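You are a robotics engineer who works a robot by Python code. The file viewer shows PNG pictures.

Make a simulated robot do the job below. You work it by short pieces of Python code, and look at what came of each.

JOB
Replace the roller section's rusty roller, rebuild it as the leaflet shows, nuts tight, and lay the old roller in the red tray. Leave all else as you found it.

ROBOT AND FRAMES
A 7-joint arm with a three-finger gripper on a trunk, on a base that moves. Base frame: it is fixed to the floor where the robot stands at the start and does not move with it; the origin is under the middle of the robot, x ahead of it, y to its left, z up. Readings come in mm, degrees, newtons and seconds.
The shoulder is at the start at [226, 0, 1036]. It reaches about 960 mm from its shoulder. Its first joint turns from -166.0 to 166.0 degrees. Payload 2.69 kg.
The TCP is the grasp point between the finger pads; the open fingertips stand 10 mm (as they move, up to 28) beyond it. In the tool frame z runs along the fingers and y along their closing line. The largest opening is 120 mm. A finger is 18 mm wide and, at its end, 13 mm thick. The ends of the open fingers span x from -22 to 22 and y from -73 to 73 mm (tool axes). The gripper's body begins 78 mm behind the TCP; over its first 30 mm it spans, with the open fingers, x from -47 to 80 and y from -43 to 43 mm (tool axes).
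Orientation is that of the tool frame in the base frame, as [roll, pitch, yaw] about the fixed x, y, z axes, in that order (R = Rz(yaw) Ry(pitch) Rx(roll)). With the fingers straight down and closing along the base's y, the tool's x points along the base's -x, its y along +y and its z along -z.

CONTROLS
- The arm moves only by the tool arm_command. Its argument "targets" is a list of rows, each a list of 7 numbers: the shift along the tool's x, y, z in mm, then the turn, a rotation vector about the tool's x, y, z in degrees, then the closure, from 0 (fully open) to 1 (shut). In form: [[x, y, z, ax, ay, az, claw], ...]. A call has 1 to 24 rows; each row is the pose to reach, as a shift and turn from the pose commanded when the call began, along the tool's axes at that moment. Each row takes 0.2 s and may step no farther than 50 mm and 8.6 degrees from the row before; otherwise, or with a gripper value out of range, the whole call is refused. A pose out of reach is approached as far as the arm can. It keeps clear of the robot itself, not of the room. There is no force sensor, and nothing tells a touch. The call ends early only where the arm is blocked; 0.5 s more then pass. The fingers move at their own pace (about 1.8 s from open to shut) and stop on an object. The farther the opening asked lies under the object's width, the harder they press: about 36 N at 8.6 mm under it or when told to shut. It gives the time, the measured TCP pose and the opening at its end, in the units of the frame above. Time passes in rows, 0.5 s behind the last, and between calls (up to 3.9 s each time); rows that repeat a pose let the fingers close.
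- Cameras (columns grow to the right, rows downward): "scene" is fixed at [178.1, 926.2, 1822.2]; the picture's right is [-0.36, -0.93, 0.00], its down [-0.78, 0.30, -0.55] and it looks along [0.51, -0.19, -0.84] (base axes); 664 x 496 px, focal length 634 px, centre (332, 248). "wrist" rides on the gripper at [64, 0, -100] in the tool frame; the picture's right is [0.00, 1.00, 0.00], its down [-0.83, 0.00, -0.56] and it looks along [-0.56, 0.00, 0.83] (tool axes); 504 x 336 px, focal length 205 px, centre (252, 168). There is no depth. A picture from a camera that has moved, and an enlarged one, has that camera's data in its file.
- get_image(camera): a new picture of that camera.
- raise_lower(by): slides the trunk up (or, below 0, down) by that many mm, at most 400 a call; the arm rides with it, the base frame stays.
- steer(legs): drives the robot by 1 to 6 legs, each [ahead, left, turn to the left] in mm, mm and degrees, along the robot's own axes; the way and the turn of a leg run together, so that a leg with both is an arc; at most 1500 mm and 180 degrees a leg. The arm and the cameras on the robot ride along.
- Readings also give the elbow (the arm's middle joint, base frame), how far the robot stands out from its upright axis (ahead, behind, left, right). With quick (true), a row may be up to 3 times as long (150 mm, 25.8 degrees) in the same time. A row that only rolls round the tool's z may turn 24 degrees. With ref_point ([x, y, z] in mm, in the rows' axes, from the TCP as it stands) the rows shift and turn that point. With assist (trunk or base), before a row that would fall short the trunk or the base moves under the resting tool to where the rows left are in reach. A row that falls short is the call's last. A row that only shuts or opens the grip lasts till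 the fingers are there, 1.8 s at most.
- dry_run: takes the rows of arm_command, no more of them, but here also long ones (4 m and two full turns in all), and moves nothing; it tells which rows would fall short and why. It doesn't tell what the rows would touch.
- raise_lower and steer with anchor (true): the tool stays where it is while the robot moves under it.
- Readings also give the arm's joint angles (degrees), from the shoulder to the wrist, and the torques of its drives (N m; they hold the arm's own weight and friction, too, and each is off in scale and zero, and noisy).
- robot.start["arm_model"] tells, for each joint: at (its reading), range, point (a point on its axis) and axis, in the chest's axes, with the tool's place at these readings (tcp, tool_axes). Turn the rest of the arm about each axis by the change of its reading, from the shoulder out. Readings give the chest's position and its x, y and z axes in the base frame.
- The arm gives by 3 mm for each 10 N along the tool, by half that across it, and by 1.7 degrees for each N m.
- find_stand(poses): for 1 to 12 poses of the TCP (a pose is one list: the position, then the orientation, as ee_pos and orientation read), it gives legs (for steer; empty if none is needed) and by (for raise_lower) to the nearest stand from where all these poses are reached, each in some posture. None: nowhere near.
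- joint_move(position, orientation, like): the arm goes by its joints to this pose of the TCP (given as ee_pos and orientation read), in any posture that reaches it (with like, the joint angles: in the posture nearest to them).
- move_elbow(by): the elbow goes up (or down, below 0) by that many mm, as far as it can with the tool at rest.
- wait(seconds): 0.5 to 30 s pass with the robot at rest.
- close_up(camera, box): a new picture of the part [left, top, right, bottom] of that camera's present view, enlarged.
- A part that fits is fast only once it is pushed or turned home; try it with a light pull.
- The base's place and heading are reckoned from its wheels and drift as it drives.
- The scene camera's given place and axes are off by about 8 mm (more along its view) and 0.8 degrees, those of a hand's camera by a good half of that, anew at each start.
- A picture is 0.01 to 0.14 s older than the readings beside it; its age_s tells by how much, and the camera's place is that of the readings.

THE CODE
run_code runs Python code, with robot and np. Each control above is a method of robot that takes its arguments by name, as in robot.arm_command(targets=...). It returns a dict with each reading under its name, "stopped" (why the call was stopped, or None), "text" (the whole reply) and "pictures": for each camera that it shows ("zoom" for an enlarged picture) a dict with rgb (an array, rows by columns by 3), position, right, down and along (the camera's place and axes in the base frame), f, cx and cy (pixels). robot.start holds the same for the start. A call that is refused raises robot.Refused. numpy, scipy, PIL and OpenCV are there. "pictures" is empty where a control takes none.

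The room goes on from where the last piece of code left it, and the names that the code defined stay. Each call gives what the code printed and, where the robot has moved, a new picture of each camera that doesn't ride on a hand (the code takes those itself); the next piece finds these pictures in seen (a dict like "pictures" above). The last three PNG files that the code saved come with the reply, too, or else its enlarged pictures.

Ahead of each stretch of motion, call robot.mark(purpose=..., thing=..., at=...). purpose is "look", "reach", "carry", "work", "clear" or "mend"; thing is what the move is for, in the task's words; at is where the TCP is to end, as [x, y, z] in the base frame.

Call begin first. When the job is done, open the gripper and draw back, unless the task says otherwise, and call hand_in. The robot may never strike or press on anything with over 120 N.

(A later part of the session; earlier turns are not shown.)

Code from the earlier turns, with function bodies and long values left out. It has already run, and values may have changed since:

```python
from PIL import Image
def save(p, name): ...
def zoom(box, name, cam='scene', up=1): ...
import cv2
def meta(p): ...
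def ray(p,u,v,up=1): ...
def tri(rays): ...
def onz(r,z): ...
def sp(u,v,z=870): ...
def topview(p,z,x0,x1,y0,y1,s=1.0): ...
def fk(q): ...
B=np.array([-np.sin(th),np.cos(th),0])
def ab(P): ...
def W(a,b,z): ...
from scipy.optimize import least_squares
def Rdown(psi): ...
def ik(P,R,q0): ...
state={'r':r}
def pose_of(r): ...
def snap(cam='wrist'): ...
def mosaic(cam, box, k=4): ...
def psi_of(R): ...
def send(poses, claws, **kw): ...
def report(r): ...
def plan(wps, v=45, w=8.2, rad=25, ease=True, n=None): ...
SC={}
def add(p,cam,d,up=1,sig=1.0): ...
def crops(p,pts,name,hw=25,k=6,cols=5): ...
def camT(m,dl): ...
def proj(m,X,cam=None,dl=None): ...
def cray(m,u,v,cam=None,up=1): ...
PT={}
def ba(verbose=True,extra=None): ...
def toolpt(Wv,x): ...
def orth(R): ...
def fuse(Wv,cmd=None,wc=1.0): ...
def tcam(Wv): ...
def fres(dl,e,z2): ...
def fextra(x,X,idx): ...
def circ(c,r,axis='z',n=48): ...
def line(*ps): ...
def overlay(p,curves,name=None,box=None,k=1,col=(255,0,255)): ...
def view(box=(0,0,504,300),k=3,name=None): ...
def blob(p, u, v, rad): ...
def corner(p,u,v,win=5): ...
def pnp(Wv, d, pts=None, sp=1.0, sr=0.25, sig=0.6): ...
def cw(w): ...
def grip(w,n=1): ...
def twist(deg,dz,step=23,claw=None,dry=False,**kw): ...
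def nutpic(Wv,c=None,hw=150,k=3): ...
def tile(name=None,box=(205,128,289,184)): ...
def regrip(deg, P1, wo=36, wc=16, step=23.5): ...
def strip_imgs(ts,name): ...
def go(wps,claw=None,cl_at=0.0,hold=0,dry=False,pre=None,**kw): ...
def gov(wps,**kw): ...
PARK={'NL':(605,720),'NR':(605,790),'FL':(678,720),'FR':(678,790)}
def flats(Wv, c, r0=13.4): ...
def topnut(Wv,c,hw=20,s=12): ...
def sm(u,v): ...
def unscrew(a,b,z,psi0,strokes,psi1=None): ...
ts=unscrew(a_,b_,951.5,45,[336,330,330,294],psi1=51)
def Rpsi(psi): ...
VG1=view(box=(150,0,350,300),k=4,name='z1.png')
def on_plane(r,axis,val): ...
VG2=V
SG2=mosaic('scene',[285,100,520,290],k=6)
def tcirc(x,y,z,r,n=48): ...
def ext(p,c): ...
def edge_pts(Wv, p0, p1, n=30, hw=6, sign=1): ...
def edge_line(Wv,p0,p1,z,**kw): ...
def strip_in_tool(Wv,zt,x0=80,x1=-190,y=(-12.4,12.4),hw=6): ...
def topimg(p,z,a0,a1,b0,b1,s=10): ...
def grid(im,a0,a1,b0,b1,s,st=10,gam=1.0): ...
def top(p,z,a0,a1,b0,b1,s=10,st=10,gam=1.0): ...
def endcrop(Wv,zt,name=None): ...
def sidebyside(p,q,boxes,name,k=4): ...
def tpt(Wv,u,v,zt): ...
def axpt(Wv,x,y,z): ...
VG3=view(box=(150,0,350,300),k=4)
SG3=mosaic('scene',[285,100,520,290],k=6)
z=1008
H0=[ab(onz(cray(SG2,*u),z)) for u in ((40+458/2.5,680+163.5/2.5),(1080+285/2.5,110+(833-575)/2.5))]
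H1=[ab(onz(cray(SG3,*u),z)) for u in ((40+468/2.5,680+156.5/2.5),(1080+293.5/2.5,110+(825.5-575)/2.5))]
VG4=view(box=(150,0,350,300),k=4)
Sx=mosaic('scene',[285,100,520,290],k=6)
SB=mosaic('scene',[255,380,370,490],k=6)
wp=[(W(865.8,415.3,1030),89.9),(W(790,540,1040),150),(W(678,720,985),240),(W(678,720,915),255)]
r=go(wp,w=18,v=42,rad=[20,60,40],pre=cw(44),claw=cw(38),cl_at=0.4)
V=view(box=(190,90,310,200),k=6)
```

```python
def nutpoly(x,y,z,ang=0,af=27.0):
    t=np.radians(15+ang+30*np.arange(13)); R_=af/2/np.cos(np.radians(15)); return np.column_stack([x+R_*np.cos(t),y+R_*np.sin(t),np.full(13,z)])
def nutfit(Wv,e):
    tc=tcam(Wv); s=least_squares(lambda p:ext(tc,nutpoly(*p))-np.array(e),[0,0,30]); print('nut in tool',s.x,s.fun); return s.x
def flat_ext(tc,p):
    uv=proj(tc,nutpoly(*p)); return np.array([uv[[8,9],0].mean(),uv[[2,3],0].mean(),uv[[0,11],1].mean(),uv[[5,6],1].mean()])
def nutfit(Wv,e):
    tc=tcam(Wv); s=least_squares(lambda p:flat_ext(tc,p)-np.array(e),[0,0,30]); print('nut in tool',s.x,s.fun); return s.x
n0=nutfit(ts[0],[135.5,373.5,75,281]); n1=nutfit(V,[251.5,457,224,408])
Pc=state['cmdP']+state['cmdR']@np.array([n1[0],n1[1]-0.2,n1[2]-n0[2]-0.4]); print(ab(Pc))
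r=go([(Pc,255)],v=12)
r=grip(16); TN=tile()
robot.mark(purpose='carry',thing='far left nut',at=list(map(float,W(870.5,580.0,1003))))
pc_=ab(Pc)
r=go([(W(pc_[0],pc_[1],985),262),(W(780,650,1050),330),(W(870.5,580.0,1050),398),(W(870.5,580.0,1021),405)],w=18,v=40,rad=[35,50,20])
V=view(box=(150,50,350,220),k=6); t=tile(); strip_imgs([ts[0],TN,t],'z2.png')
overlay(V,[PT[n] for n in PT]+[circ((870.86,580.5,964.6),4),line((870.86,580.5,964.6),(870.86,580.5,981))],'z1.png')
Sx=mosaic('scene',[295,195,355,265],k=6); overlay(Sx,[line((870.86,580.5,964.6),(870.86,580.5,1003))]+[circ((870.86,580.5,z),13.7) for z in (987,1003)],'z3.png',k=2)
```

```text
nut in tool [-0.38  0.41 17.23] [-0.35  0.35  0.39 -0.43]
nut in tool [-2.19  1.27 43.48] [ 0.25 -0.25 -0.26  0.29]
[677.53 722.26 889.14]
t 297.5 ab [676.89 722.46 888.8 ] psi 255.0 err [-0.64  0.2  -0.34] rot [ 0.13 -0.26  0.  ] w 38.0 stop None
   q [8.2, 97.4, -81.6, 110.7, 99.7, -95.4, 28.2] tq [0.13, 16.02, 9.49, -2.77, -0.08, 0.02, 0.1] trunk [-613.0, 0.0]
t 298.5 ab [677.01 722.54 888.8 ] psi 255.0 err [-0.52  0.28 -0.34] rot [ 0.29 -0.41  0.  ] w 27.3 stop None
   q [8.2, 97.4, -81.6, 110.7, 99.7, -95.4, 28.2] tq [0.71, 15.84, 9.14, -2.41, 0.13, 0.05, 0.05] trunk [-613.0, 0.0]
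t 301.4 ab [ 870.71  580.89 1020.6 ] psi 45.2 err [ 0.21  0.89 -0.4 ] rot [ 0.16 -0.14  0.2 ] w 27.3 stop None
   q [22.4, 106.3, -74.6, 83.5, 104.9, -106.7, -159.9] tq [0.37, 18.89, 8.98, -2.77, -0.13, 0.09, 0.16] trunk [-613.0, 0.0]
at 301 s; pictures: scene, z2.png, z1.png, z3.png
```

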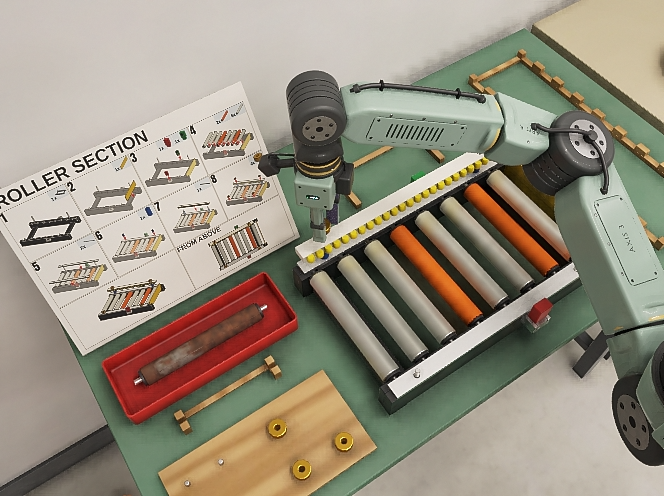

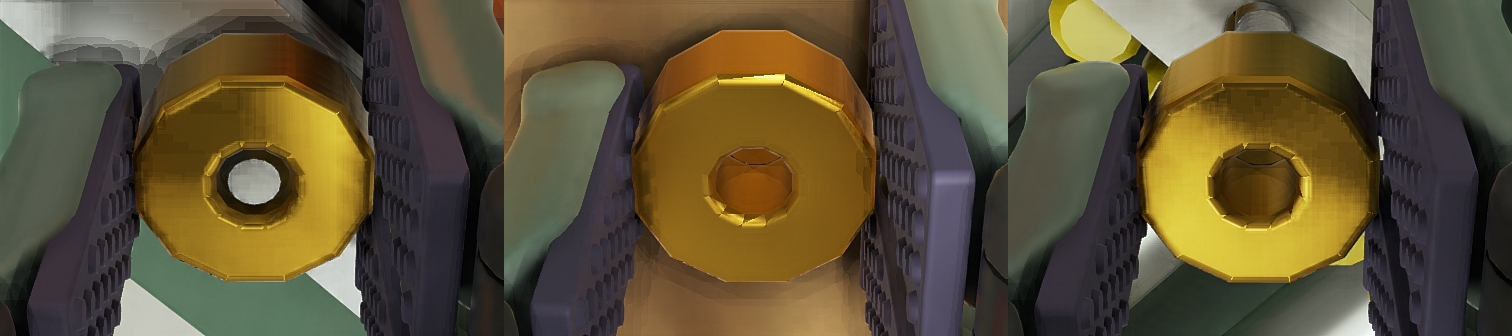

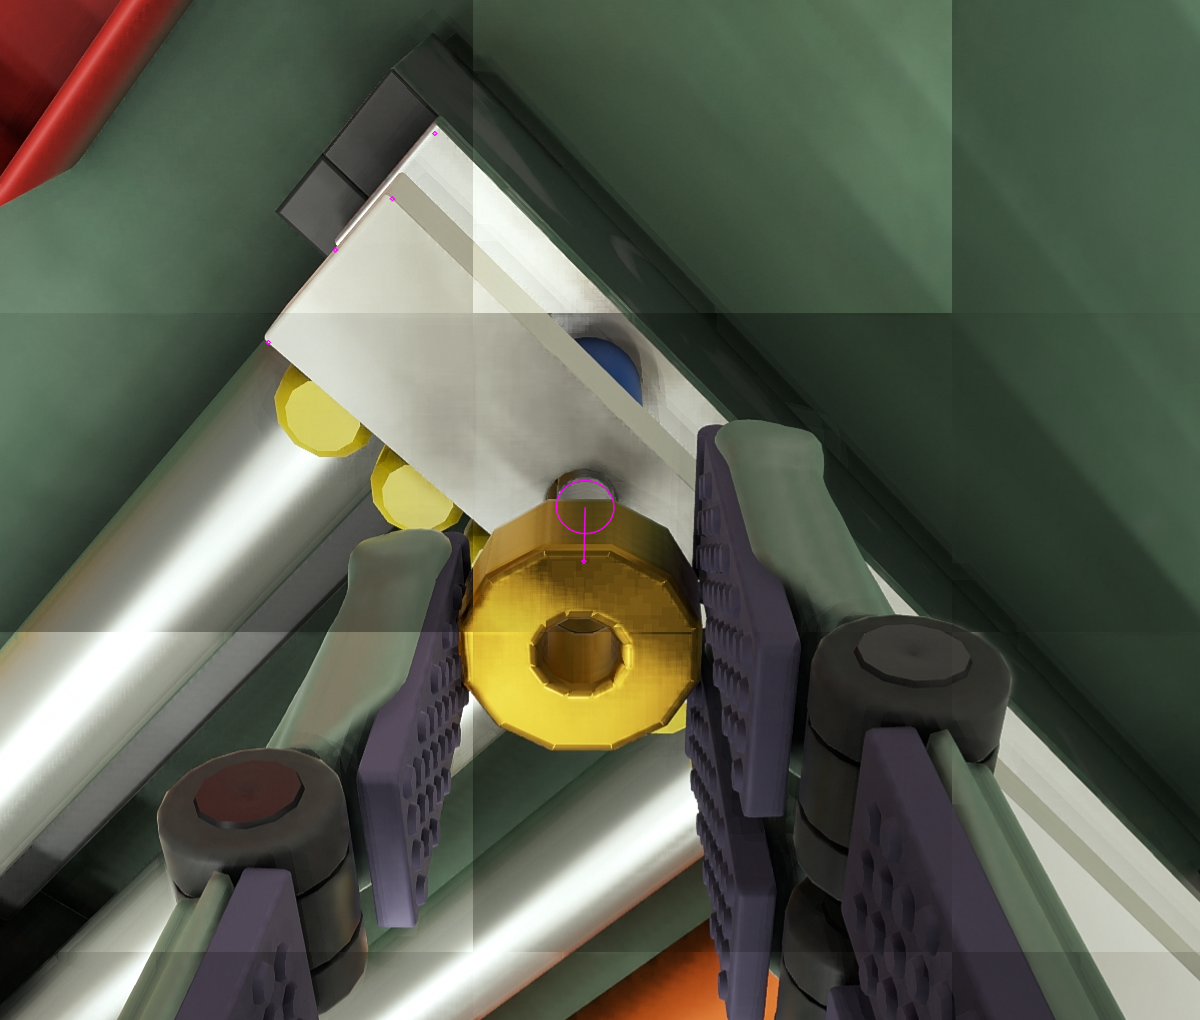

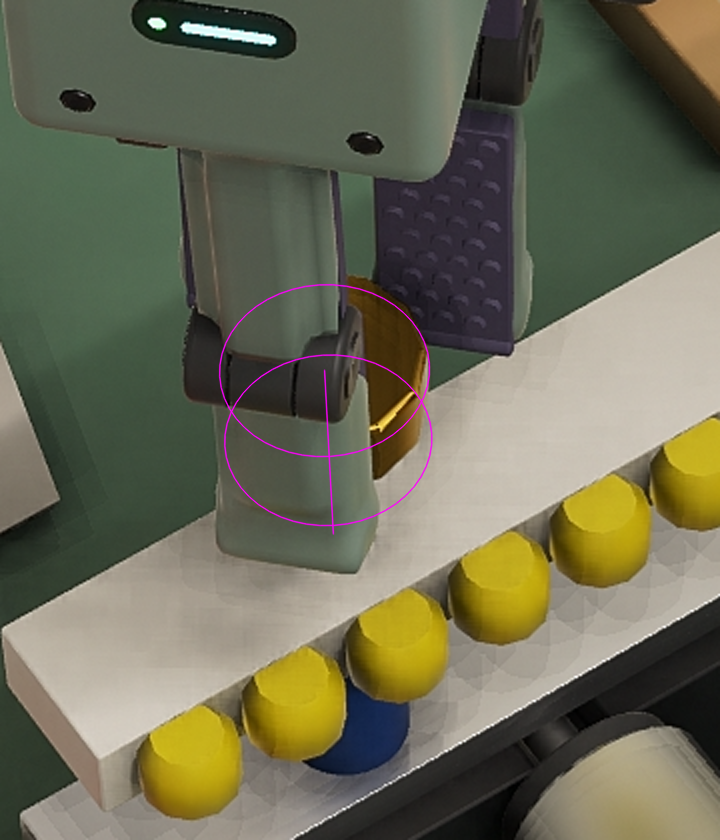

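```python
nn=nutfit(t,[131,371.5,74,282])
PG=dict(PT); 
for n in ('gLb','gLf'): PG[n]=PT[n]+0.3*B
d={'gLb':corner(V,388,195,6),'gLf':corner(V,265,339,6)}
crops(V,{**d,'hole':(583,500)},'z1.png',hw=45,k=5,cols=3)
P,R=pnp(V,d,PG); st=R.T@(PT['sFL']-P); print('stud',st)
```

```text
nut in tool [ 0.33  0.07 16.02] [-0.32  0.32  0.35 -0.39]
seen tool at [ 871.02  580.4  1020.47] minus cmd [ 0.52  0.4  -0.53] rot [ 0.07 -0.1   0.29] res {'gLb': 0.4, 'gLf': 0.4}
stud [ 0.01 -0.34 39.49]
at 301 s; pictures: z1.png
```

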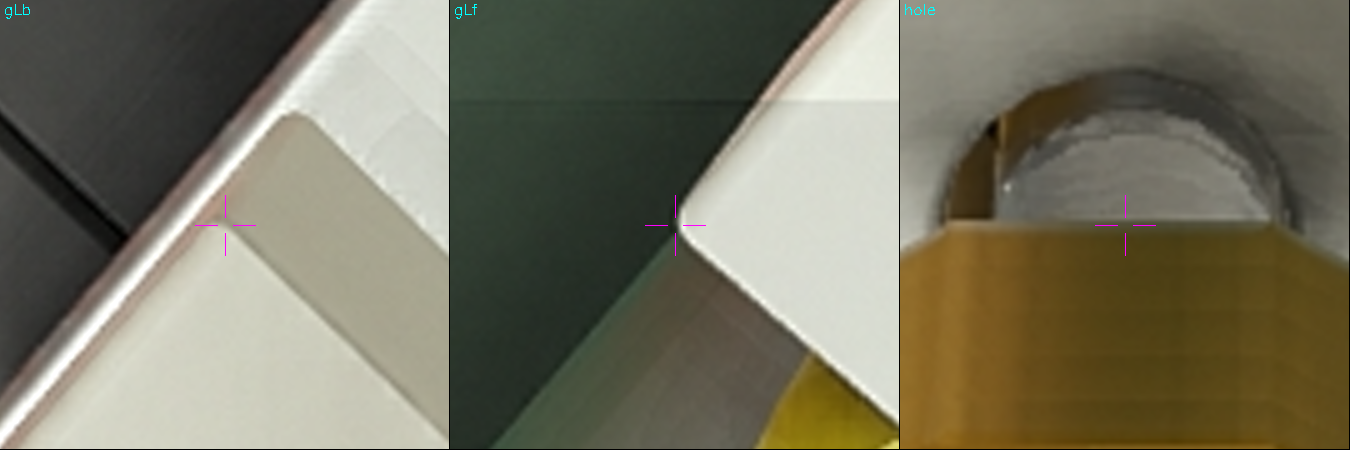

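```python
Pc=ab(state['cmdP']+state['cmdR']@np.array([-0.3,-0.3,0])); FLc=Pc[:2]
r=go([(W(*FLc,1001.4),405)],v=7)
ta=tile()
robot.mark(purpose='work',thing='far left nut',at=list(map(float,W(*FLc,999))))
r=twist(-330,-1.15)
tb=tile(); strip_imgs([t,ta,tb],'z1.png')
```

```text
t 302.4 ab [871.08 580.7  999.9 ] psi 45.1 err [ 1.   0.7 -1.5] rot [ 0.23 -0.07  0.1 ] w 27.0 stop None
   q [22.9, 104.4, -75.3, 85.4, 103.5, -105.5, -159.1] tq [0.32, 18.9, 8.43, -2.69, 0.35, 0.22, 0.16] trunk [-613.0, 0.0]
t 306.1 ab [870.89 579.41 998.7 ] psi 74.5 err [ 0.81 -0.59 -1.55] rot [-0.04 -0.12 -0.5 ] w 27.0 stop None
   q [24.8, 116.1, -87.8, 85.6, 115.7, -94.0, 167.4] tq [-0.37, 17.67, 8.36, -3.86, 0.84, -0.06, 0.09] trunk [-613.0, 0.0]
at 306 s; pictures: scene, z1.png
```

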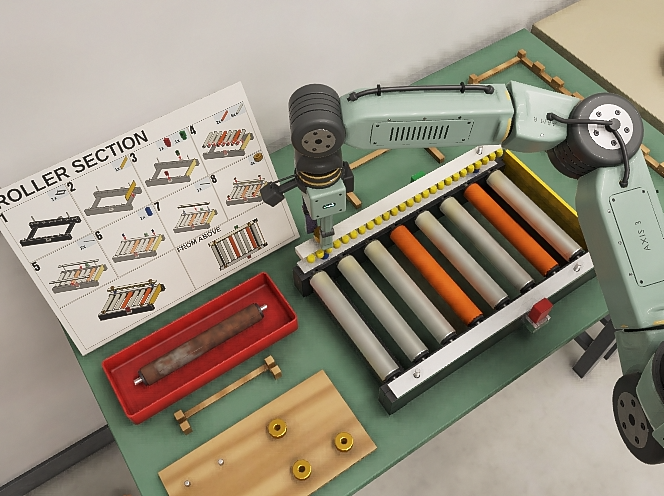

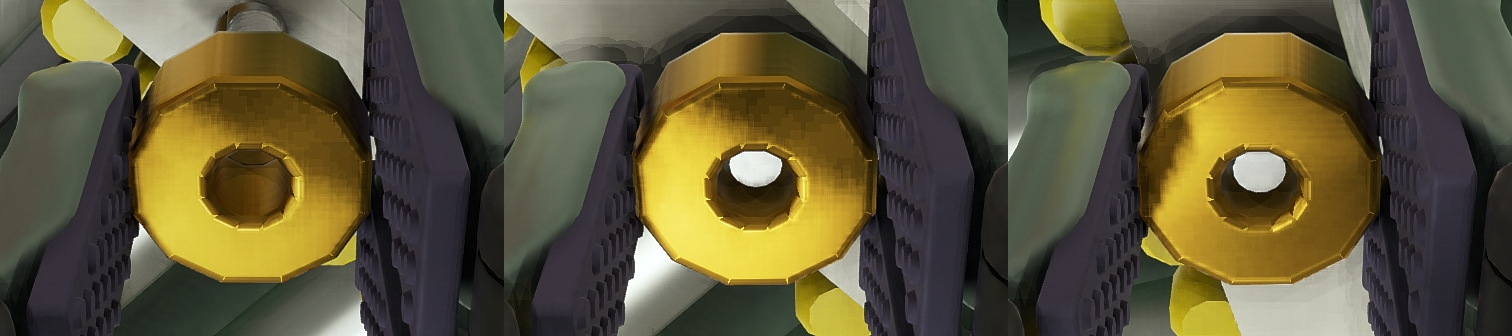

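```python
def gauge(t):
    # pixels from the stud end's lower edge to the nut's lower edge (76 when tight at the start)
    im=t['rgb'][:,248:260].astype(float).mean(1)
    g=im.min(1); i=165+np.argmin(np.diff(cv2.GaussianBlur(g[None],(0,0),0.8)[0])[165:215])+1
    y=(im[:,0]-im[:,2])/(im.sum(1)+30); dy=np.abs(np.diff(y))+np.abs(np.diff(im.mean(1)))/400
    j=260+np.argmax(dy[260:298])+1
    return int(i),int(j),int(j-i)
print([gauge(x) for x in (ts[0],ts[1],ta,tb)])
def screw_stroke(c,psi_hi,deg,dzg=0.0):
    r=regrip(psi_hi-state['psi'],W(c[0],c[1],state['cmdP'][2]+dzg))
    t0=tile()
    r=twist(-deg,-1.25*deg/360)
    t1=tile(); print('gauge',gauge(t0),gauge(t1)); return t0,t1
tt=[]
for i in range(2): tt+=screw_stroke(FLc,405,330)
strip_imgs(tt,'z1.png')
```

```text
[(204, 281, 77), (191, 283, 92), (187, 279, 92), (192, 284, 92)]
t 310.8 ab [ 870.3   579.55 1000.4 ] psi 45.0 err [ 0.23 -0.45  0.15] rot [ 0.3 -0.   0. ] w 27.2 stop None
   q [22.8, 102.8, -74.1, 85.9, 102.1, -106.4, -158.6] tq [0.03, 19.6, 9.24, -2.38, 0.24, 0.15, 0.07] trunk [-613.0, 0.0]
t 314.4 ab [871.07 578.86 999.4 ] psi 74.9 err [ 1.   -1.14  0.3 ] rot [-0.14 -0.09 -0.1 ] w 27.2 stop None
   q [24.6, 113.6, -85.6, 85.8, 113.1, -96.1, 168.1] tq [0.24, 18.17, 8.72, -4.33, 0.14, 0.12, 0.13] trunk [-613.0, 0.0]
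gauge (188, 275, 87) (195, 282, 87)
t 319.1 ab [870.67 579.36 999.5 ] psi 45.2 err [ 0.6  -0.64  0.4 ] rot [ 0.09 -0.07  0.2 ] w 26.2 stop None
   q [23.2, 105.1, -76.4, 85.8, 104.4, -104.3, -159.3] tq [0.4, 19.28, 8.99, -2.82, -0.05, 0.1, 0.08] trunk [-613.0, 0.0]
t 323.2 ab [869.67 579.48 997.8 ] psi 74.9 err [-0.4  -0.52 -0.16] rot [-0.02 -0.02 -0.1 ] w 26.2 stop None
   q [24.8, 114.1, -86.1, 86.0, 113.7, -95.4, 168.0] tq [-0.5, 18.38, 10.1, -4.53, 0.49, -0.07, 0.19] trunk [-613.0, 0.0]
gauge (195, 283, 88) (201, 283, 82)
at 323 s; pictures: scene, z1.png
```

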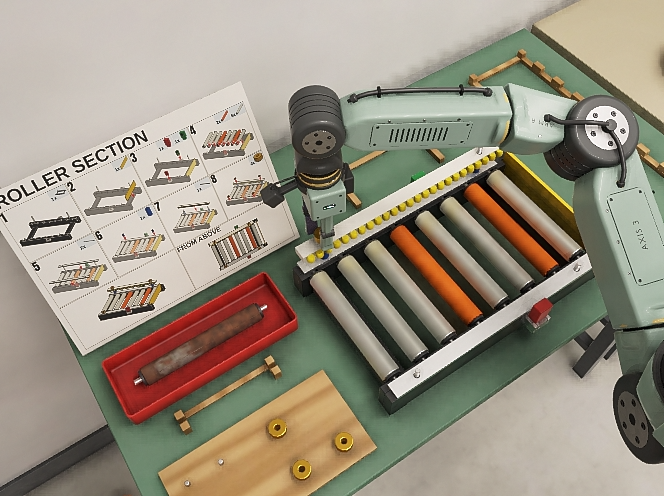

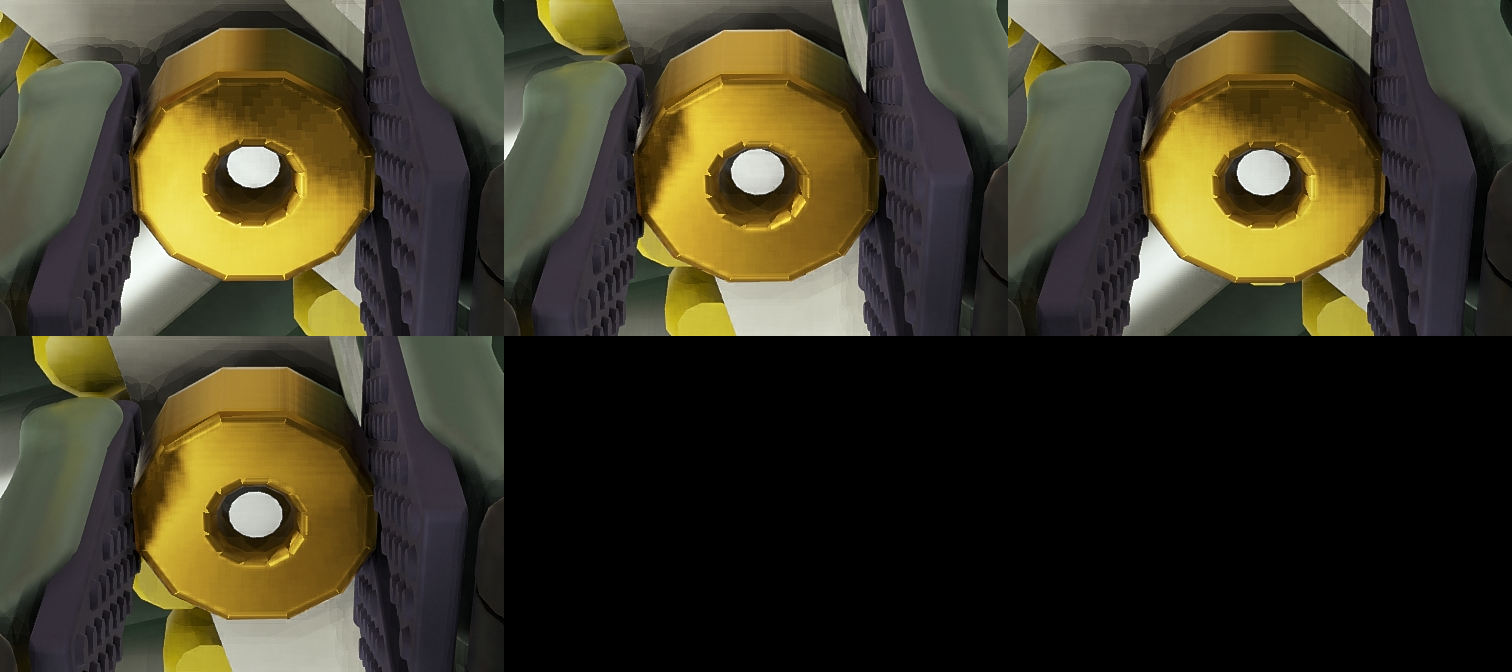

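```python
def nutangle(t):
    # slope of the nut's upper rim edge (flat facing the camera), degrees
    im=cv2.GaussianBlur(t['rgb'].astype(np.float32),(0,0),0.7); xs=np.arange(232,278,2); ys=[]
    for x in xs:
        c=im[:,x]; dy=np.abs(np.diff(c,axis=0)).sum(1); j=270+np.argmax(dy[270:296]); w=dy[j-1:j+2]; ys.append(j+1+(w[2]-w[0])/w.sum())
    ys=np.array(ys); k=np.ones(len(xs),bool)
    for _ in range(3):
        p=np.polyfit(xs[k],ys[k],1); e=np.abs(np.polyval(p,xs)-ys); k=e<max(.3,2*np.median(e))
    return round(float(np.degrees(np.arctan(p[0]/0.88))),1)
tt=list(screw_stroke(FLc,405,210)); print(nutangle(tt[0]),nutangle(tt[1]))
def snug(maxdeg,step=22,thr=0.45):
    out=[]; done=0
    while done+step<=maxdeg+1e-6:
        r=twist(-step,-1.25*step/360); done+=step; t=tile(); out.append(t)
        lag=(psi_of(pose_of(r)[1])-state['psi']+180)%360-180
        print('>>',done,'tq7',r['joint torques'][6],'lag %.1f'%lag,'gauge',gauge(t),'angle',nutangle(t),'w',r['width'])
        if r['stopped'] or abs(r['joint torques'][6])>thr or lag>0.9 or abs(nutangle(t))>5: break
    return out
tt+=snug(120,step=20)
strip_imgs(tt,'z1.png')
```

```text
t 328.7 ab [870.16 580.29 998.8 ] psi 45.1 err [0.09 0.29 0.84] rot [ 0.3  -0.14  0.1 ] w 26.2 stop None
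   q [23.3, 104.7, -76.0, 85.9, 104.0, -104.6, -159.2] tq [0.23, 17.67, 7.91, -3.13, -0.06, -0.19, 0.08] trunk [-613.0, 0.0]
t 331.3 ab [871.12 580.9  998.1 ] psi 194.8 err [1.05 0.9  0.87] rot [ 0.18 -0.34 -0.2 ] w 26.2 stop None
   q [24.7, 113.2, -85.0, 85.7, 112.6, -96.2, 48.2] tq [-0.38, 17.37, 8.01, -2.96, 1.03, -0.7, 0.12] trunk [-613.0, 0.0]
gauge (191, 283, 92) (196, 274, 78)
5.1 -1.8
t 331.8 ab [870.84 580.55 998.  ] psi 174.7 err [0.76 0.55 0.84] rot [ 0.16 -0.49 -0.3 ] w 26.2 stop None
   q [24.8, 113.0, -84.6, 86.0, 112.2, -96.4, 68.5] tq [-0.1, 16.64, 8.24, -2.15, 1.72, -0.5, 0.12] trunk [-613.0, 0.0]
>> 20 tq7 0.12 lag -0.3 gauge (196, 275, 79) angle -1.1 w 26.2
t 332.5 ab [871.58 578.85 998.3 ] psi 154.6 err [ 1.51 -1.15  1.21] rot [ 0.09 -0.45 -0.4 ] w 26.2 stop None
   q [24.7, 112.4, -84.1, 85.9, 111.6, -97.0, 88.8] tq [-1.49, 16.55, 7.86, -2.81, 1.44, -0.04, 0.11] trunk [-613.0, 0.0]
>> 40 tq7 0.11 lag -0.4 gauge (197, 274, 77) angle 1.8 w 26.2
t 333.1 ab [871.17 578.84 998.3 ] psi 134.7 err [ 1.09 -1.16  1.28] rot [-0.13 -0.42 -0.3 ] w 26.2 stop None
   q [24.7, 113.6, -85.3, 86.0, 112.8, -96.1, 108.4] tq [-1.22, 16.5, 8.14, -3.37, 1.26, 0.21, 0.2] trunk [-613.0, 0.0]
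>> 60 tq7 0.2 lag -0.3 gauge (197, 274, 77) angle -0.3 w 26.2
t 333.8 ab [870.84 579.22 998.2 ] psi 115.0 err [ 0.77 -0.78  1.25] rot [ 0.16 -0.18  0.  ] w 26.2 stop None
   q [24.7, 112.8, -84.5, 85.9, 112.3, -96.7, 128.3] tq [-0.29, 17.29, 8.35, -3.72, 0.84, -0.09, 0.35] trunk [-613.0, 0.0]
>> 80 tq7 0.35 lag 0.0 gauge (202, 279, 77) angle 1.5 w 26.2
t 334.4 ab [870.4  581.78 998.2 ] psi 95.2 err [0.32 1.78 1.32] rot [ 0.13 -0.32  0.2 ] w 26.2 stop None
   q [24.7, 114.0, -85.8, 85.9, 113.4, -95.5, 147.7] tq [0.92, 17.16, 7.25, -3.82, 0.32, -0.48, 0.43] trunk [-613.0, 0.0]
>> 100 tq7 0.43 lag 0.2 gauge (213, 290, 77) angle 4.4 w 26.2
t 335.2 ab [870.82 581.38 998.  ] psi 75.2 err [0.74 1.38 1.19] rot [ 0.06 -0.14  0.2 ] w 26.2 stop None
   q [24.8, 116.0, -88.0, 85.7, 115.7, -93.7, 166.8] tq [0.22, 16.92, 6.52, -4.37, 0.45, -0.67, 0.42] trunk [-613.0, 0.0]
>> 120 tq7 0.42 lag 0.2 gauge (210, 287, 77) angle 3.4 w 26.2
at 335 s; pictures: scene, z1.png
```

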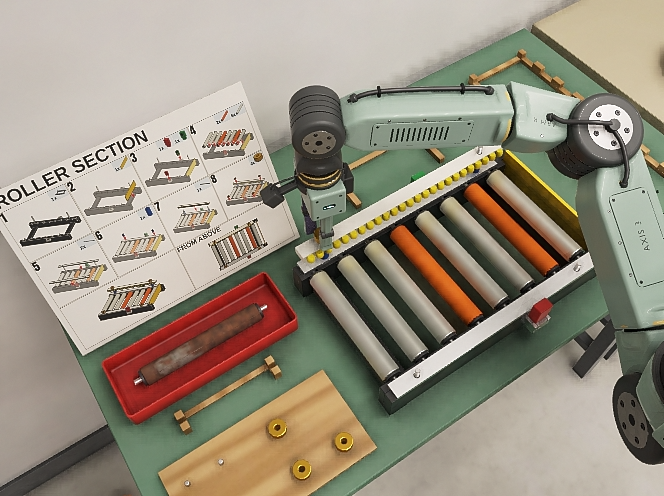

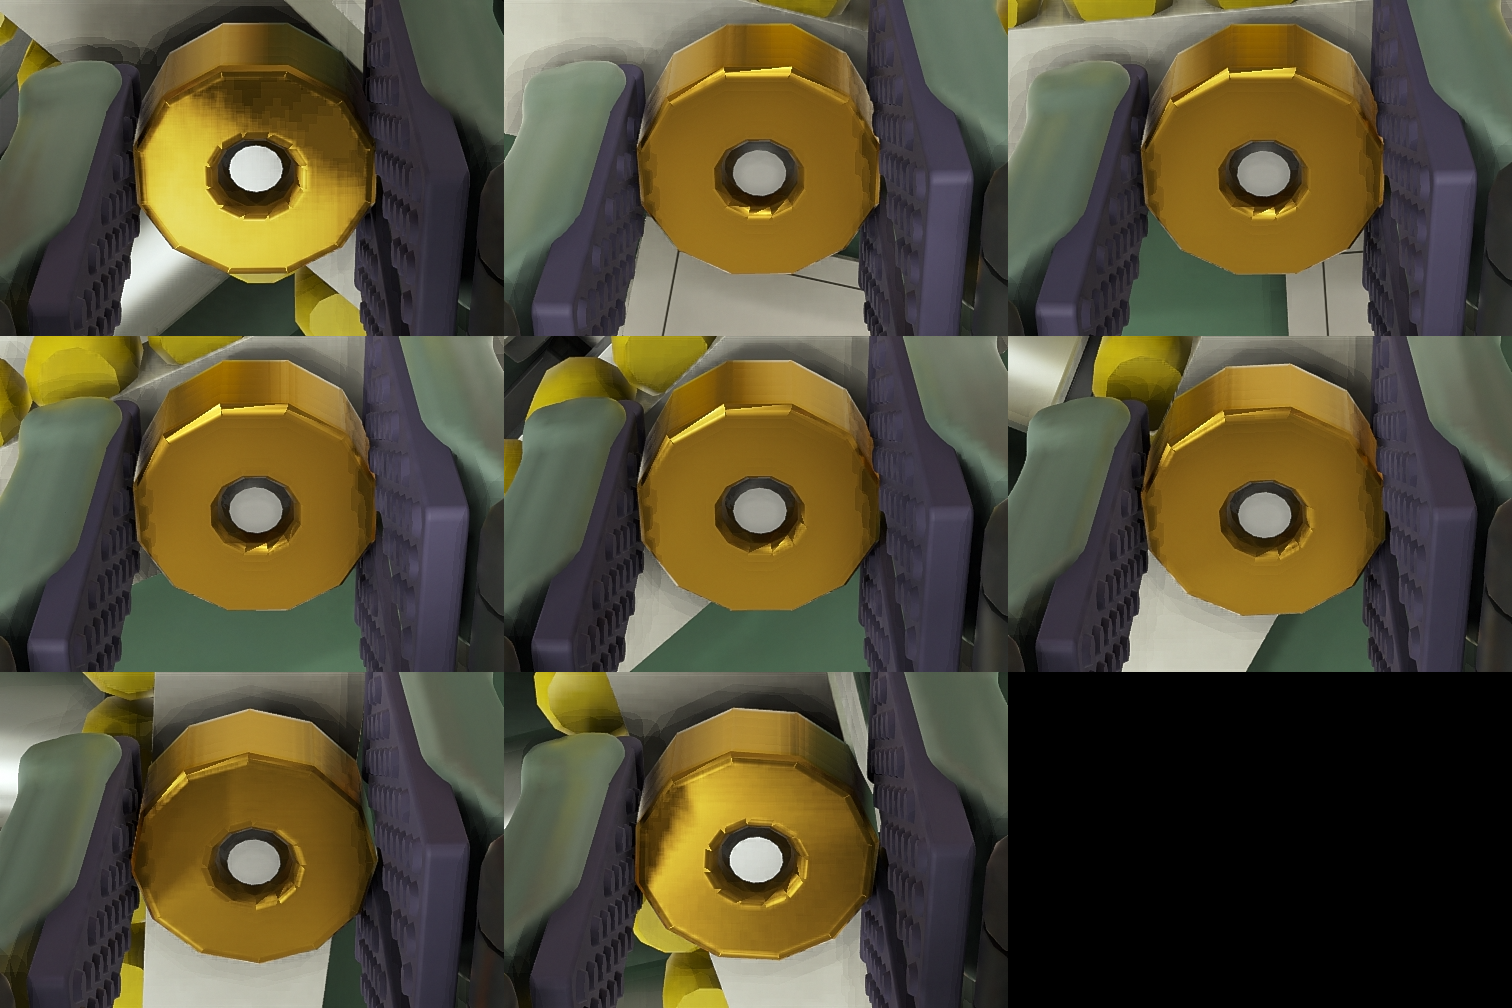

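```python
def nutworld(t,c=None):
    # angle of the nut's corners in the table frame, modulo 30 degrees
    tc=dict(tcam(t),rgb=t['rgb']); g=cv2.GaussianBlur(t['rgb'].astype(np.float32),(0,0),0.7)
    gx=cv2.Sobel(g,cv2.CV_32F,1,0);gy=cv2.Sobel(g,cv2.CV_32F,0,1)
    def score(p):
        x,y,z,an=p; s=0
        for zz,rng in ((z+0.5,(130,230)),(z+0.5,(-55,55)),(z+12.5,(-50,50))):
            th=np.radians(np.linspace(*rng,90)); ph=((np.degrees(th)-an+15)%30)-15; rr=13.5/np.cos(np.radians(ph)); nrm=th-np.radians(ph)
            X=np.column_stack([x+rr*np.cos(th),y+rr*np.sin(th),np.full(90,zz)]); uv=(proj(tc,X)-0.5).astype(np.float32)
            nu,nv=np.sin(nrm),-np.cos(nrm)
            a_=cv2.remap(gx,uv[None,:,0],uv[None,:,1],cv2.INTER_LINEAR)[0];b_=cv2.remap(gy,uv[None,:,0],uv[None,:,1],cv2.INTER_LINEAR)[0]
            s+=np.sqrt(np.abs(a_*nu[:,None]+b_*nv[:,None]).sum(1)).mean()
        return -s
    from scipy.optimize import minimize
    c0=[(score([x,y,z,an]),(x,y,z,an)) for x in np.arange(-1.6,1.7,.4) for y in (0,.5) for z in (15.5,16.5,17.5,18.5) for an in range(-15,15,5)]
    c0.sort(); best=min((minimize(score,c[1],method='Nelder-Mead',options=dict(initial_simplex=np.vstack([c[1],np.array(c[1])+np.diag([.2,.2,.4,3])]),xatol=.02,fatol=.01)) for c in c0[:3]),key=lambda s:s.fun)
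    an=(best.x[3]+15)%30-15
    return round(float(an),1),best.x[:3].round(1)
for x in tt[3:]: print(nutworld(x))
r=regrip(85,W(*FLc,state['cmdP'][2]+0.8)); t2=[tile()]; print(nutworld(t2[-1]))
for i in range(2):
    r=twist(-22,-0.05); t2.append(tile()); print('>>',state['psi'],r['joint torques'][6],nutworld(t2[-1]),gauge(t2[-1]))
strip_imgs(t2,'z1.png')
```

```text
(-3.7, array([-0.5,  0.5, 18.2]))
(-0.7, array([-0.3,  0.8, 17.9]))
(-4.0, array([-0.7,  0.7, 17.5]))
(12.7, array([-2. ,  0.3, 17.3]))
(4.5, array([-1.5,  0. , 17. ]))
t 337.9 ab [869.57 579.92 997.  ] psi 159.9 err [-0.51 -0.08 -0.61] rot [ 0.3 -0.  -0.1] w 26.2 stop None
   q [24.2, 108.1, -80.0, 86.2, 107.7, -100.7, 85.1] tq [1.01, 18.98, 8.35, -4.54, -0.23, -0.14, 0.08] trunk [-613.0, 0.0]
(-4.2, array([-2.6,  0.4, 17.1]))
t 338.6 ab [869.95 580.24 996.9 ] psi 138.0 err [-0.13  0.24 -0.66] rot [ 0.3 -0.   0. ] w 27.1 stop None
   q [24.3, 110.2, -81.9, 85.8, 109.8, -99.0, 106.3] tq [1.01, 18.53, 8.74, -4.68, -0.3, -0.06, 0.14] trunk [-613.0, 0.0]
>> 138.0 0.14 (6.3, array([-2.1,  0.4, 16.7])) (215, 293, 78)
t 339.2 ab [870.84 580.55 996.  ] psi 116.6 err [ 0.76  0.55 -1.51] rot [0.3 0.  0.6] w 26.7 stop None
   q [24.7, 111.9, -83.8, 86.0, 111.5, -97.2, 127.1] tq [1.73, 19.42, 8.54, -4.51, 0.27, -0.83, 0.43] trunk [-613.0, 0.0]
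>> 116.0 0.43 (-14.0, array([-1.9,  0.1, 16.1])) (215, 297, 82)
at 339 s; pictures: scene, z1.png
```

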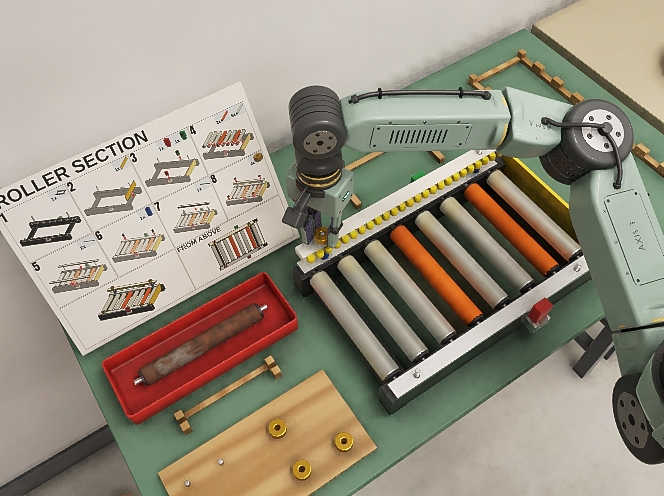

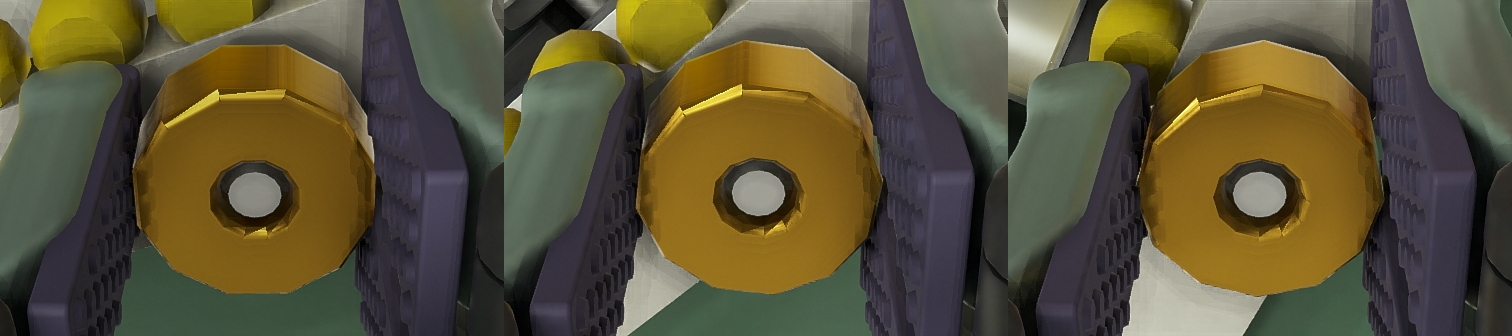

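```python
robot.mark(purpose='reach',thing='far right nut',at=list(map(float,W(677.4,790.6,889.3))))
wp=[(W(*FLc,1040),116),(W(770,690,1035),165),(W(677.4,790.6,980),218),(W(677.4,790.6,915),225)]
r=go(wp,w=14,v=42,rad=[18,60,40],pre=cw(38))
V=view(box=(190,90,310,200),k=6)
overlay(V,[axpt(V,0,0,872.3),circ(ab(axpt(V,0,0,872.3)),13.7)],'z1.png')
```

```text
t 342.5 ab [675.5  791.35 915.5 ] psi 225.0 err [-1.9   0.75  0.5 ] rot [ 0.23 -0.07  0.  ] w 37.6 stop None
   q [-2.8, 101.3, -82.8, 98.2, 102.1, -95.5, 56.9] tq [1.77, 17.21, 9.84, -2.99, 0.02, 0.11, 0.17] trunk [-613.0, 0.0]
at 342 s; pictures: scene, z1.png
```

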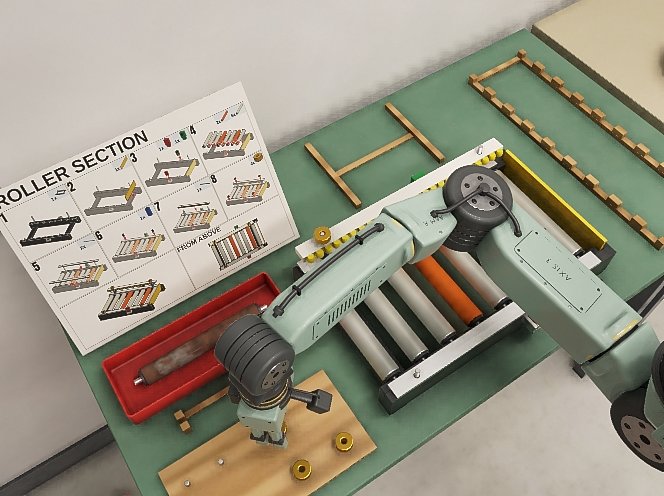

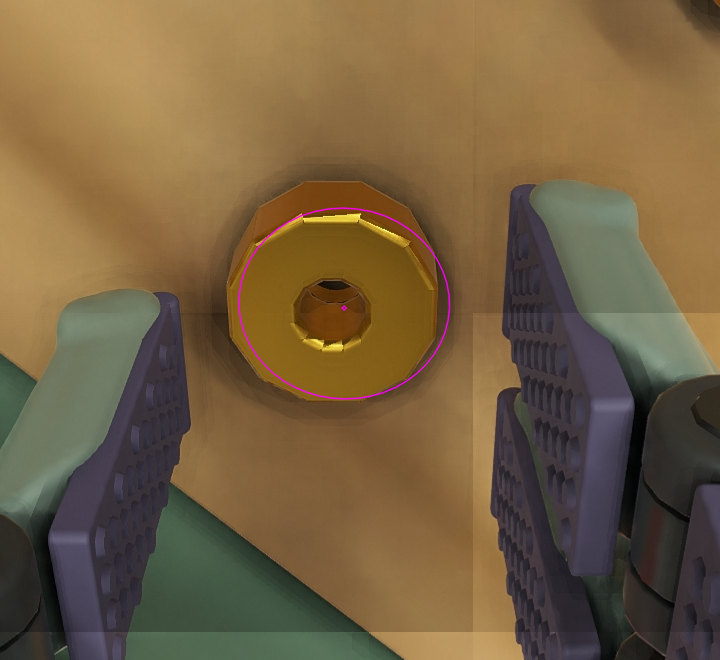

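```python
n1=nutfit(V,[228.5,436.5,214,400])
Pc=state['cmdP']+state['cmdR']@np.array([n1[0],n1[1]-0.3,n1[2]-17.3]); print(ab(Pc))
r=go([(Pc,225)],v=12)
r=grip(16); TN=tile()
robot.mark(purpose='carry',thing='far right nut',at=list(map(float,W(870.6,250.3,1003))))
pc_=ab(Pc)
r=go([(W(pc_[0],pc_[1],990),230),(W(750,560,1045),295),(W(870.6,250.3,1050),368),(W(870.6,250.3,1021),375)],w=14,v=44,rad=[35,70,20])
V=view(box=(150,50,350,220),k=6); t=tile(); strip_imgs([TN,t],'z2.png')
overlay(V,[PT[n] for n in PT]+[circ((871,250.64,964.6),4),line((871,250.64,964.6),(871,250.64,981))],'z1.png')
Sx=mosaic('scene',[450,105,510,180],k=6); overlay(Sx,[line((871,250.64,964.6),(871,250.64,1003))]+[circ((871,250.64,z),13.7) for z in (991,1003)],'z3.png',k=2)
```

```text
nut in tool [-0.53 -1.54 42.76] [ 0.52 -0.52 -0.55  0.6 ]
[679.08 789.54 889.54]
t 343.6 ab [678.68 789.51 890.5 ] psi 224.9 err [-0.4  -0.03  0.96] rot [ 0.23 -0.07 -0.1 ] w 37.6 stop None
   q [-2.3, 99.1, -84.5, 99.3, 99.8, -94.0, 57.2] tq [0.48, 17.65, 9.53, -1.94, -0.05, 0.17, 0.15] trunk [-613.0, 0.0]
t 344.6 ab [678.5  789.65 890.6 ] psi 224.9 err [-0.57  0.11  1.06] rot [ 0.23 -0.07 -0.1 ] w 26.8 stop None
   q [-2.3, 99.1, -84.5, 99.3, 99.8, -94.0, 57.2] tq [0.46, 17.62, 9.73, -2.7, -0.02, 0.04, 0.04] trunk [-613.0, 0.0]
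t 348.5 ab [ 869.56  250.56 1019.6 ] psi 14.9 err [-1.04  0.26 -1.4 ] rot [-0.02  0.02 -0.1 ] w 26.8 stop None
   q [61.0, 105.6, -73.2, 88.6, 105.6, -106.8, -163.2] tq [-0.25, 17.79, 9.46, -3.16, -0.07, 0.06, 0.18] trunk [-613.0, 0.0]
at 348 s; pictures: scene, z2.png, z1.png, z3.png
```

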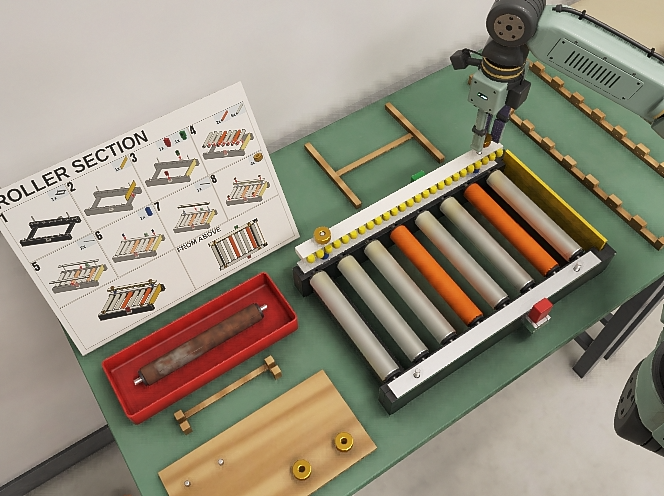

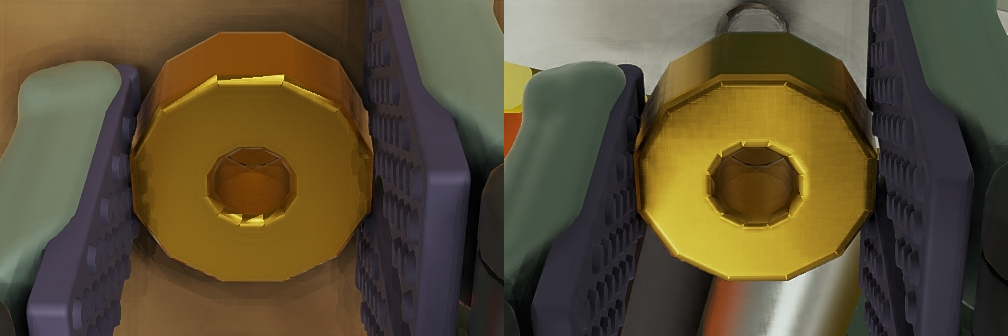

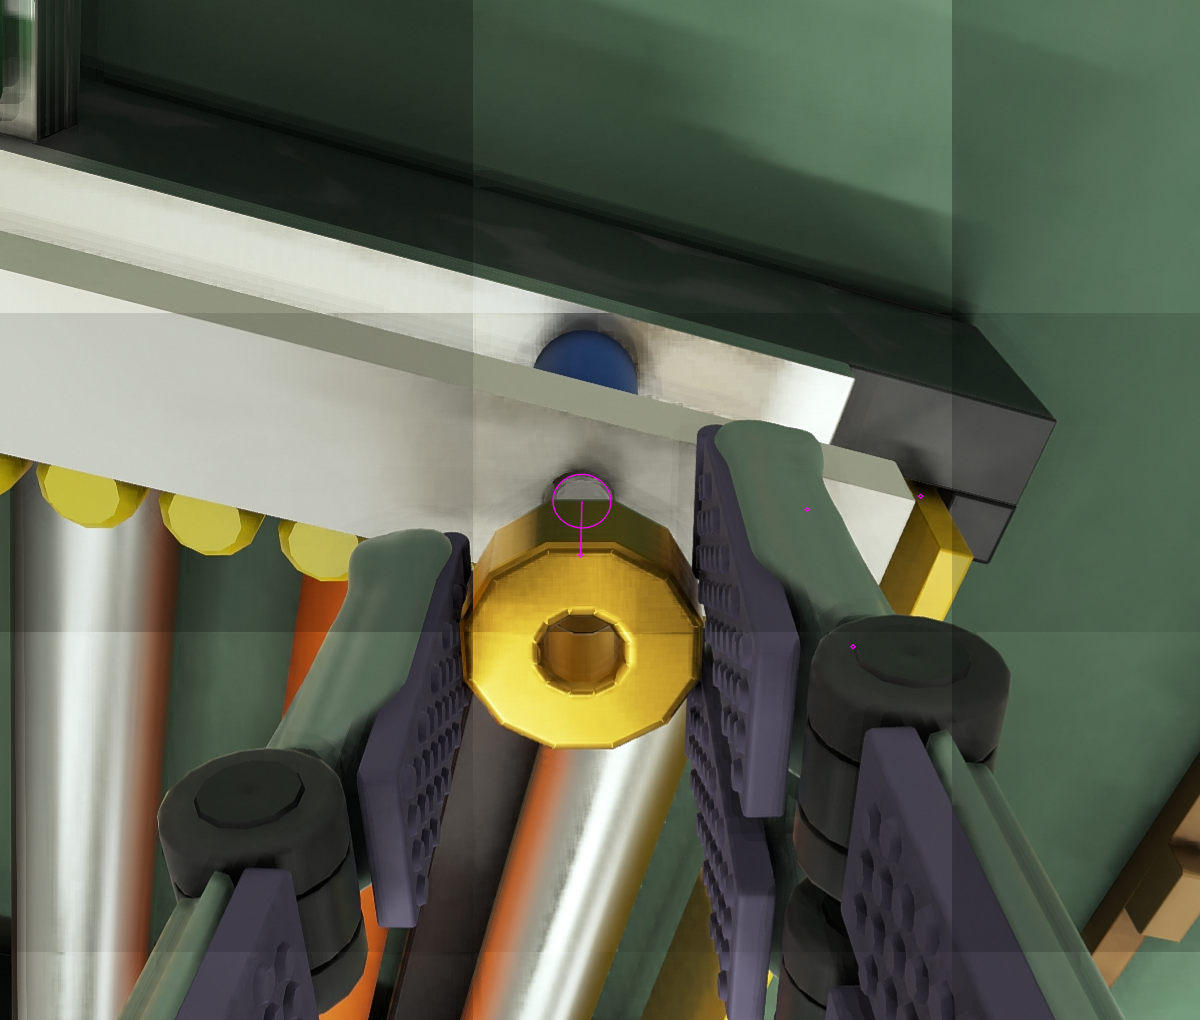

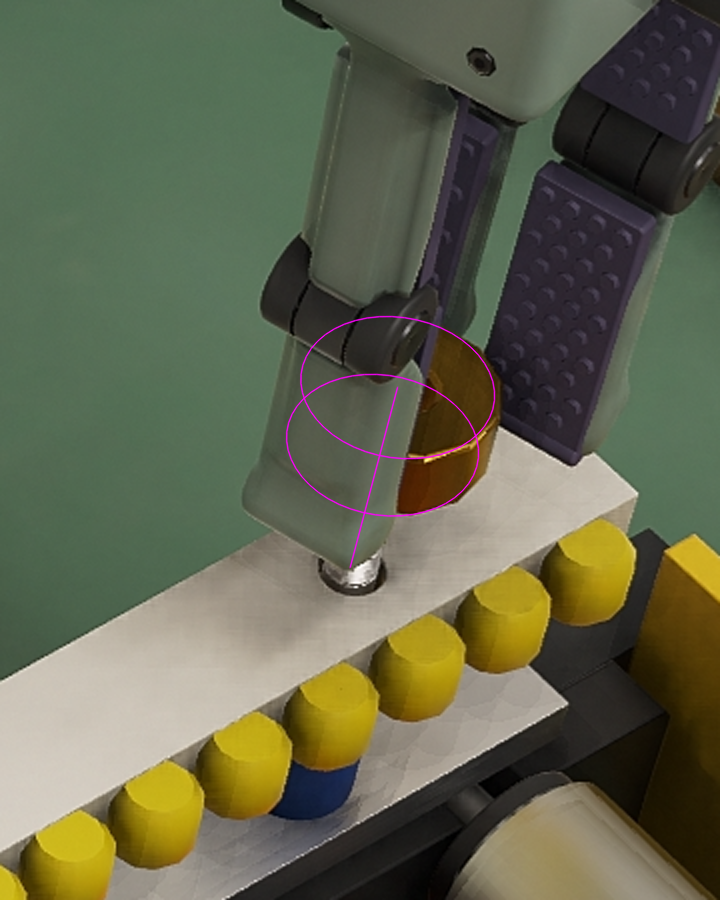

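```python
Pc=ab(state['cmdP']+state['cmdR']@np.array([-0.3,-0.85,0])); FRc=Pc[:2]; print(FRc)
r=go([(W(*FRc,1016),375),(W(*FRc,1001.4),375)],v=7,rad=2)
ta=tile()
robot.mark(purpose='work',thing='far right nut',at=list(map(float,W(*FRc,998))))
r=twist(-330,-1.15)
tb=tile(); print(gauge(ta),gauge(tb)); strip_imgs([t,ta,tb],'z1.png')
```

```text
[870.09 251.04]
t 349.5 ab [ 870.59  250.12 1002.  ] psi 15.0 err [ 0.5  -0.92  0.6 ] rot [ 0.13 -0.15  0.  ] w 26.8 stop None
   q [61.3, 103.9, -73.8, 90.1, 104.1, -105.7, -162.5] tq [-0.27, 17.15, 7.67, -1.21, 0.64, -0.41, 0.17] trunk [-613.0, 0.0]
t 353.1 ab [ 871.24  250.28 1000.2 ] psi 45.4 err [ 1.15 -0.76 -0.05] rot [0.09 0.07 0.4 ] w 26.8 stop None
   q [63.4, 114.4, -84.2, 89.9, 114.5, -95.6, 163.4] tq [0.25, 15.96, 7.4, -2.87, 0.91, -0.44, 0.1] trunk [-613.0, 0.0]
(184, 276, 92) (190, 276, 86)
at 353 s; pictures: scene, z1.png
```

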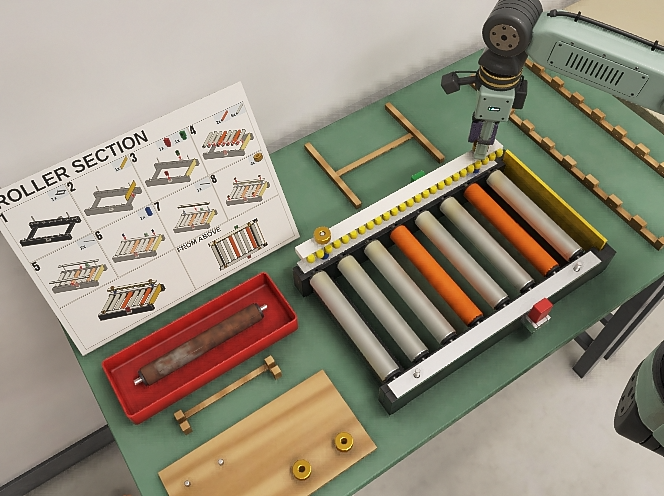

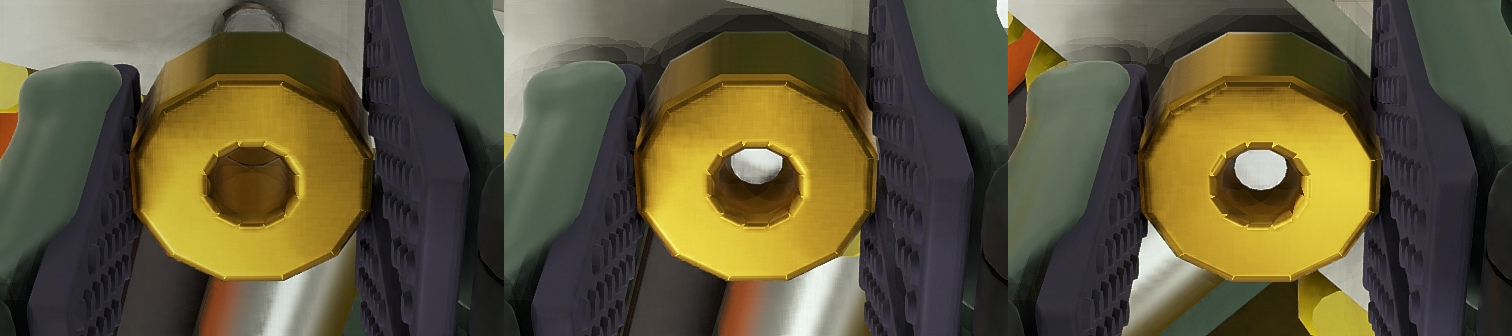

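```python
tt=[]
tt+=screw_stroke(FRc,375,330,dzg=1.0)
tt+=screw_stroke(FRc,375,330)
tt+=screw_stroke(FRc,375,330)
print(nutworld(tt[-1]))
strip_imgs(tt,'z1.png')
```

```text
t 357.6 ab [ 870.7   249.69 1000.  ] psi 14.7 err [ 0.61 -1.35 -1.25] rot [ 0.3 -0.  -0.3] w 26.8 stop None
   q [61.2, 103.3, -73.4, 90.1, 103.8, -106.2, -162.2] tq [-0.19, 18.09, 9.18, -2.02, 0.7, 0.09, 0.13] trunk [-613.0, 0.0]
t 361.2 ab [870.71 250.2  999.2 ] psi 44.9 err [ 0.62 -0.84 -0.9 ] rot [ 0.23  0.07 -0.1 ] w 26.8 stop None
   q [63.5, 113.6, -83.8, 90.4, 113.7, -95.7, 164.2] tq [-1.16, 17.36, 8.94, -3.62, 0.88, -0.11, 0.08] trunk [-613.0, 0.0]
gauge (191, 284, 93) (197, 284, 87)
t 365.7 ab [870.48 250.56 999.4 ] psi 15.2 err [ 0.39 -0.49 -0.7 ] rot [ 0.2  -0.03  0.2 ] w 26.8 stop None
   q [61.7, 104.7, -74.9, 90.4, 105.1, -104.5, -162.8] tq [-0.59, 17.99, 9.35, -2.82, 0.28, 0.21, 0.13] trunk [-613.0, 0.0]
t 369.3 ab [869.62 251.27 997.8 ] psi 44.8 err [-0.47  0.22 -1.16] rot [ 0.02  0.28 -0.2 ] w 26.8 stop None
   q [63.6, 115.5, -85.6, 90.3, 115.5, -94.2, 163.5] tq [-0.71, 17.28, 9.16, -4.07, 0.3, 0.82, 0.15] trunk [-613.0, 0.0]
gauge (194, 276, 82) (200, 289, 89)
t 373.8 ab [868.95 251.52 997.7 ] psi 15.1 err [-1.14  0.47 -1.26] rot [ 0.23 -0.12  0.1 ] w 26.8 stop None
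   q [61.5, 103.3, -73.8, 90.6, 103.9, -105.6, -162.5] tq [-0.75, 19.11, 9.39, -2.99, 0.11, 0.68, 0.13] trunk [-613.0, 0.0]
t 377.4 ab [872.5  251.33 995.2 ] psi 45.9 err [ 2.41  0.29 -2.61] rot [ 0.23 -0.21  0.9 ] w 26.8 stop None
   q [63.5, 113.8, -84.0, 90.4, 113.8, -95.3, 163.2] tq [1.4, 18.64, 8.95, -4.3, 0.49, -0.85, 0.69] trunk [-613.0, 0.0]
gauge (195, 278, 83) (169, 295, 126)
(6.1, array([-2.3, -0.1, 15.3]))
at 377 s; pictures: scene, z1.png
```

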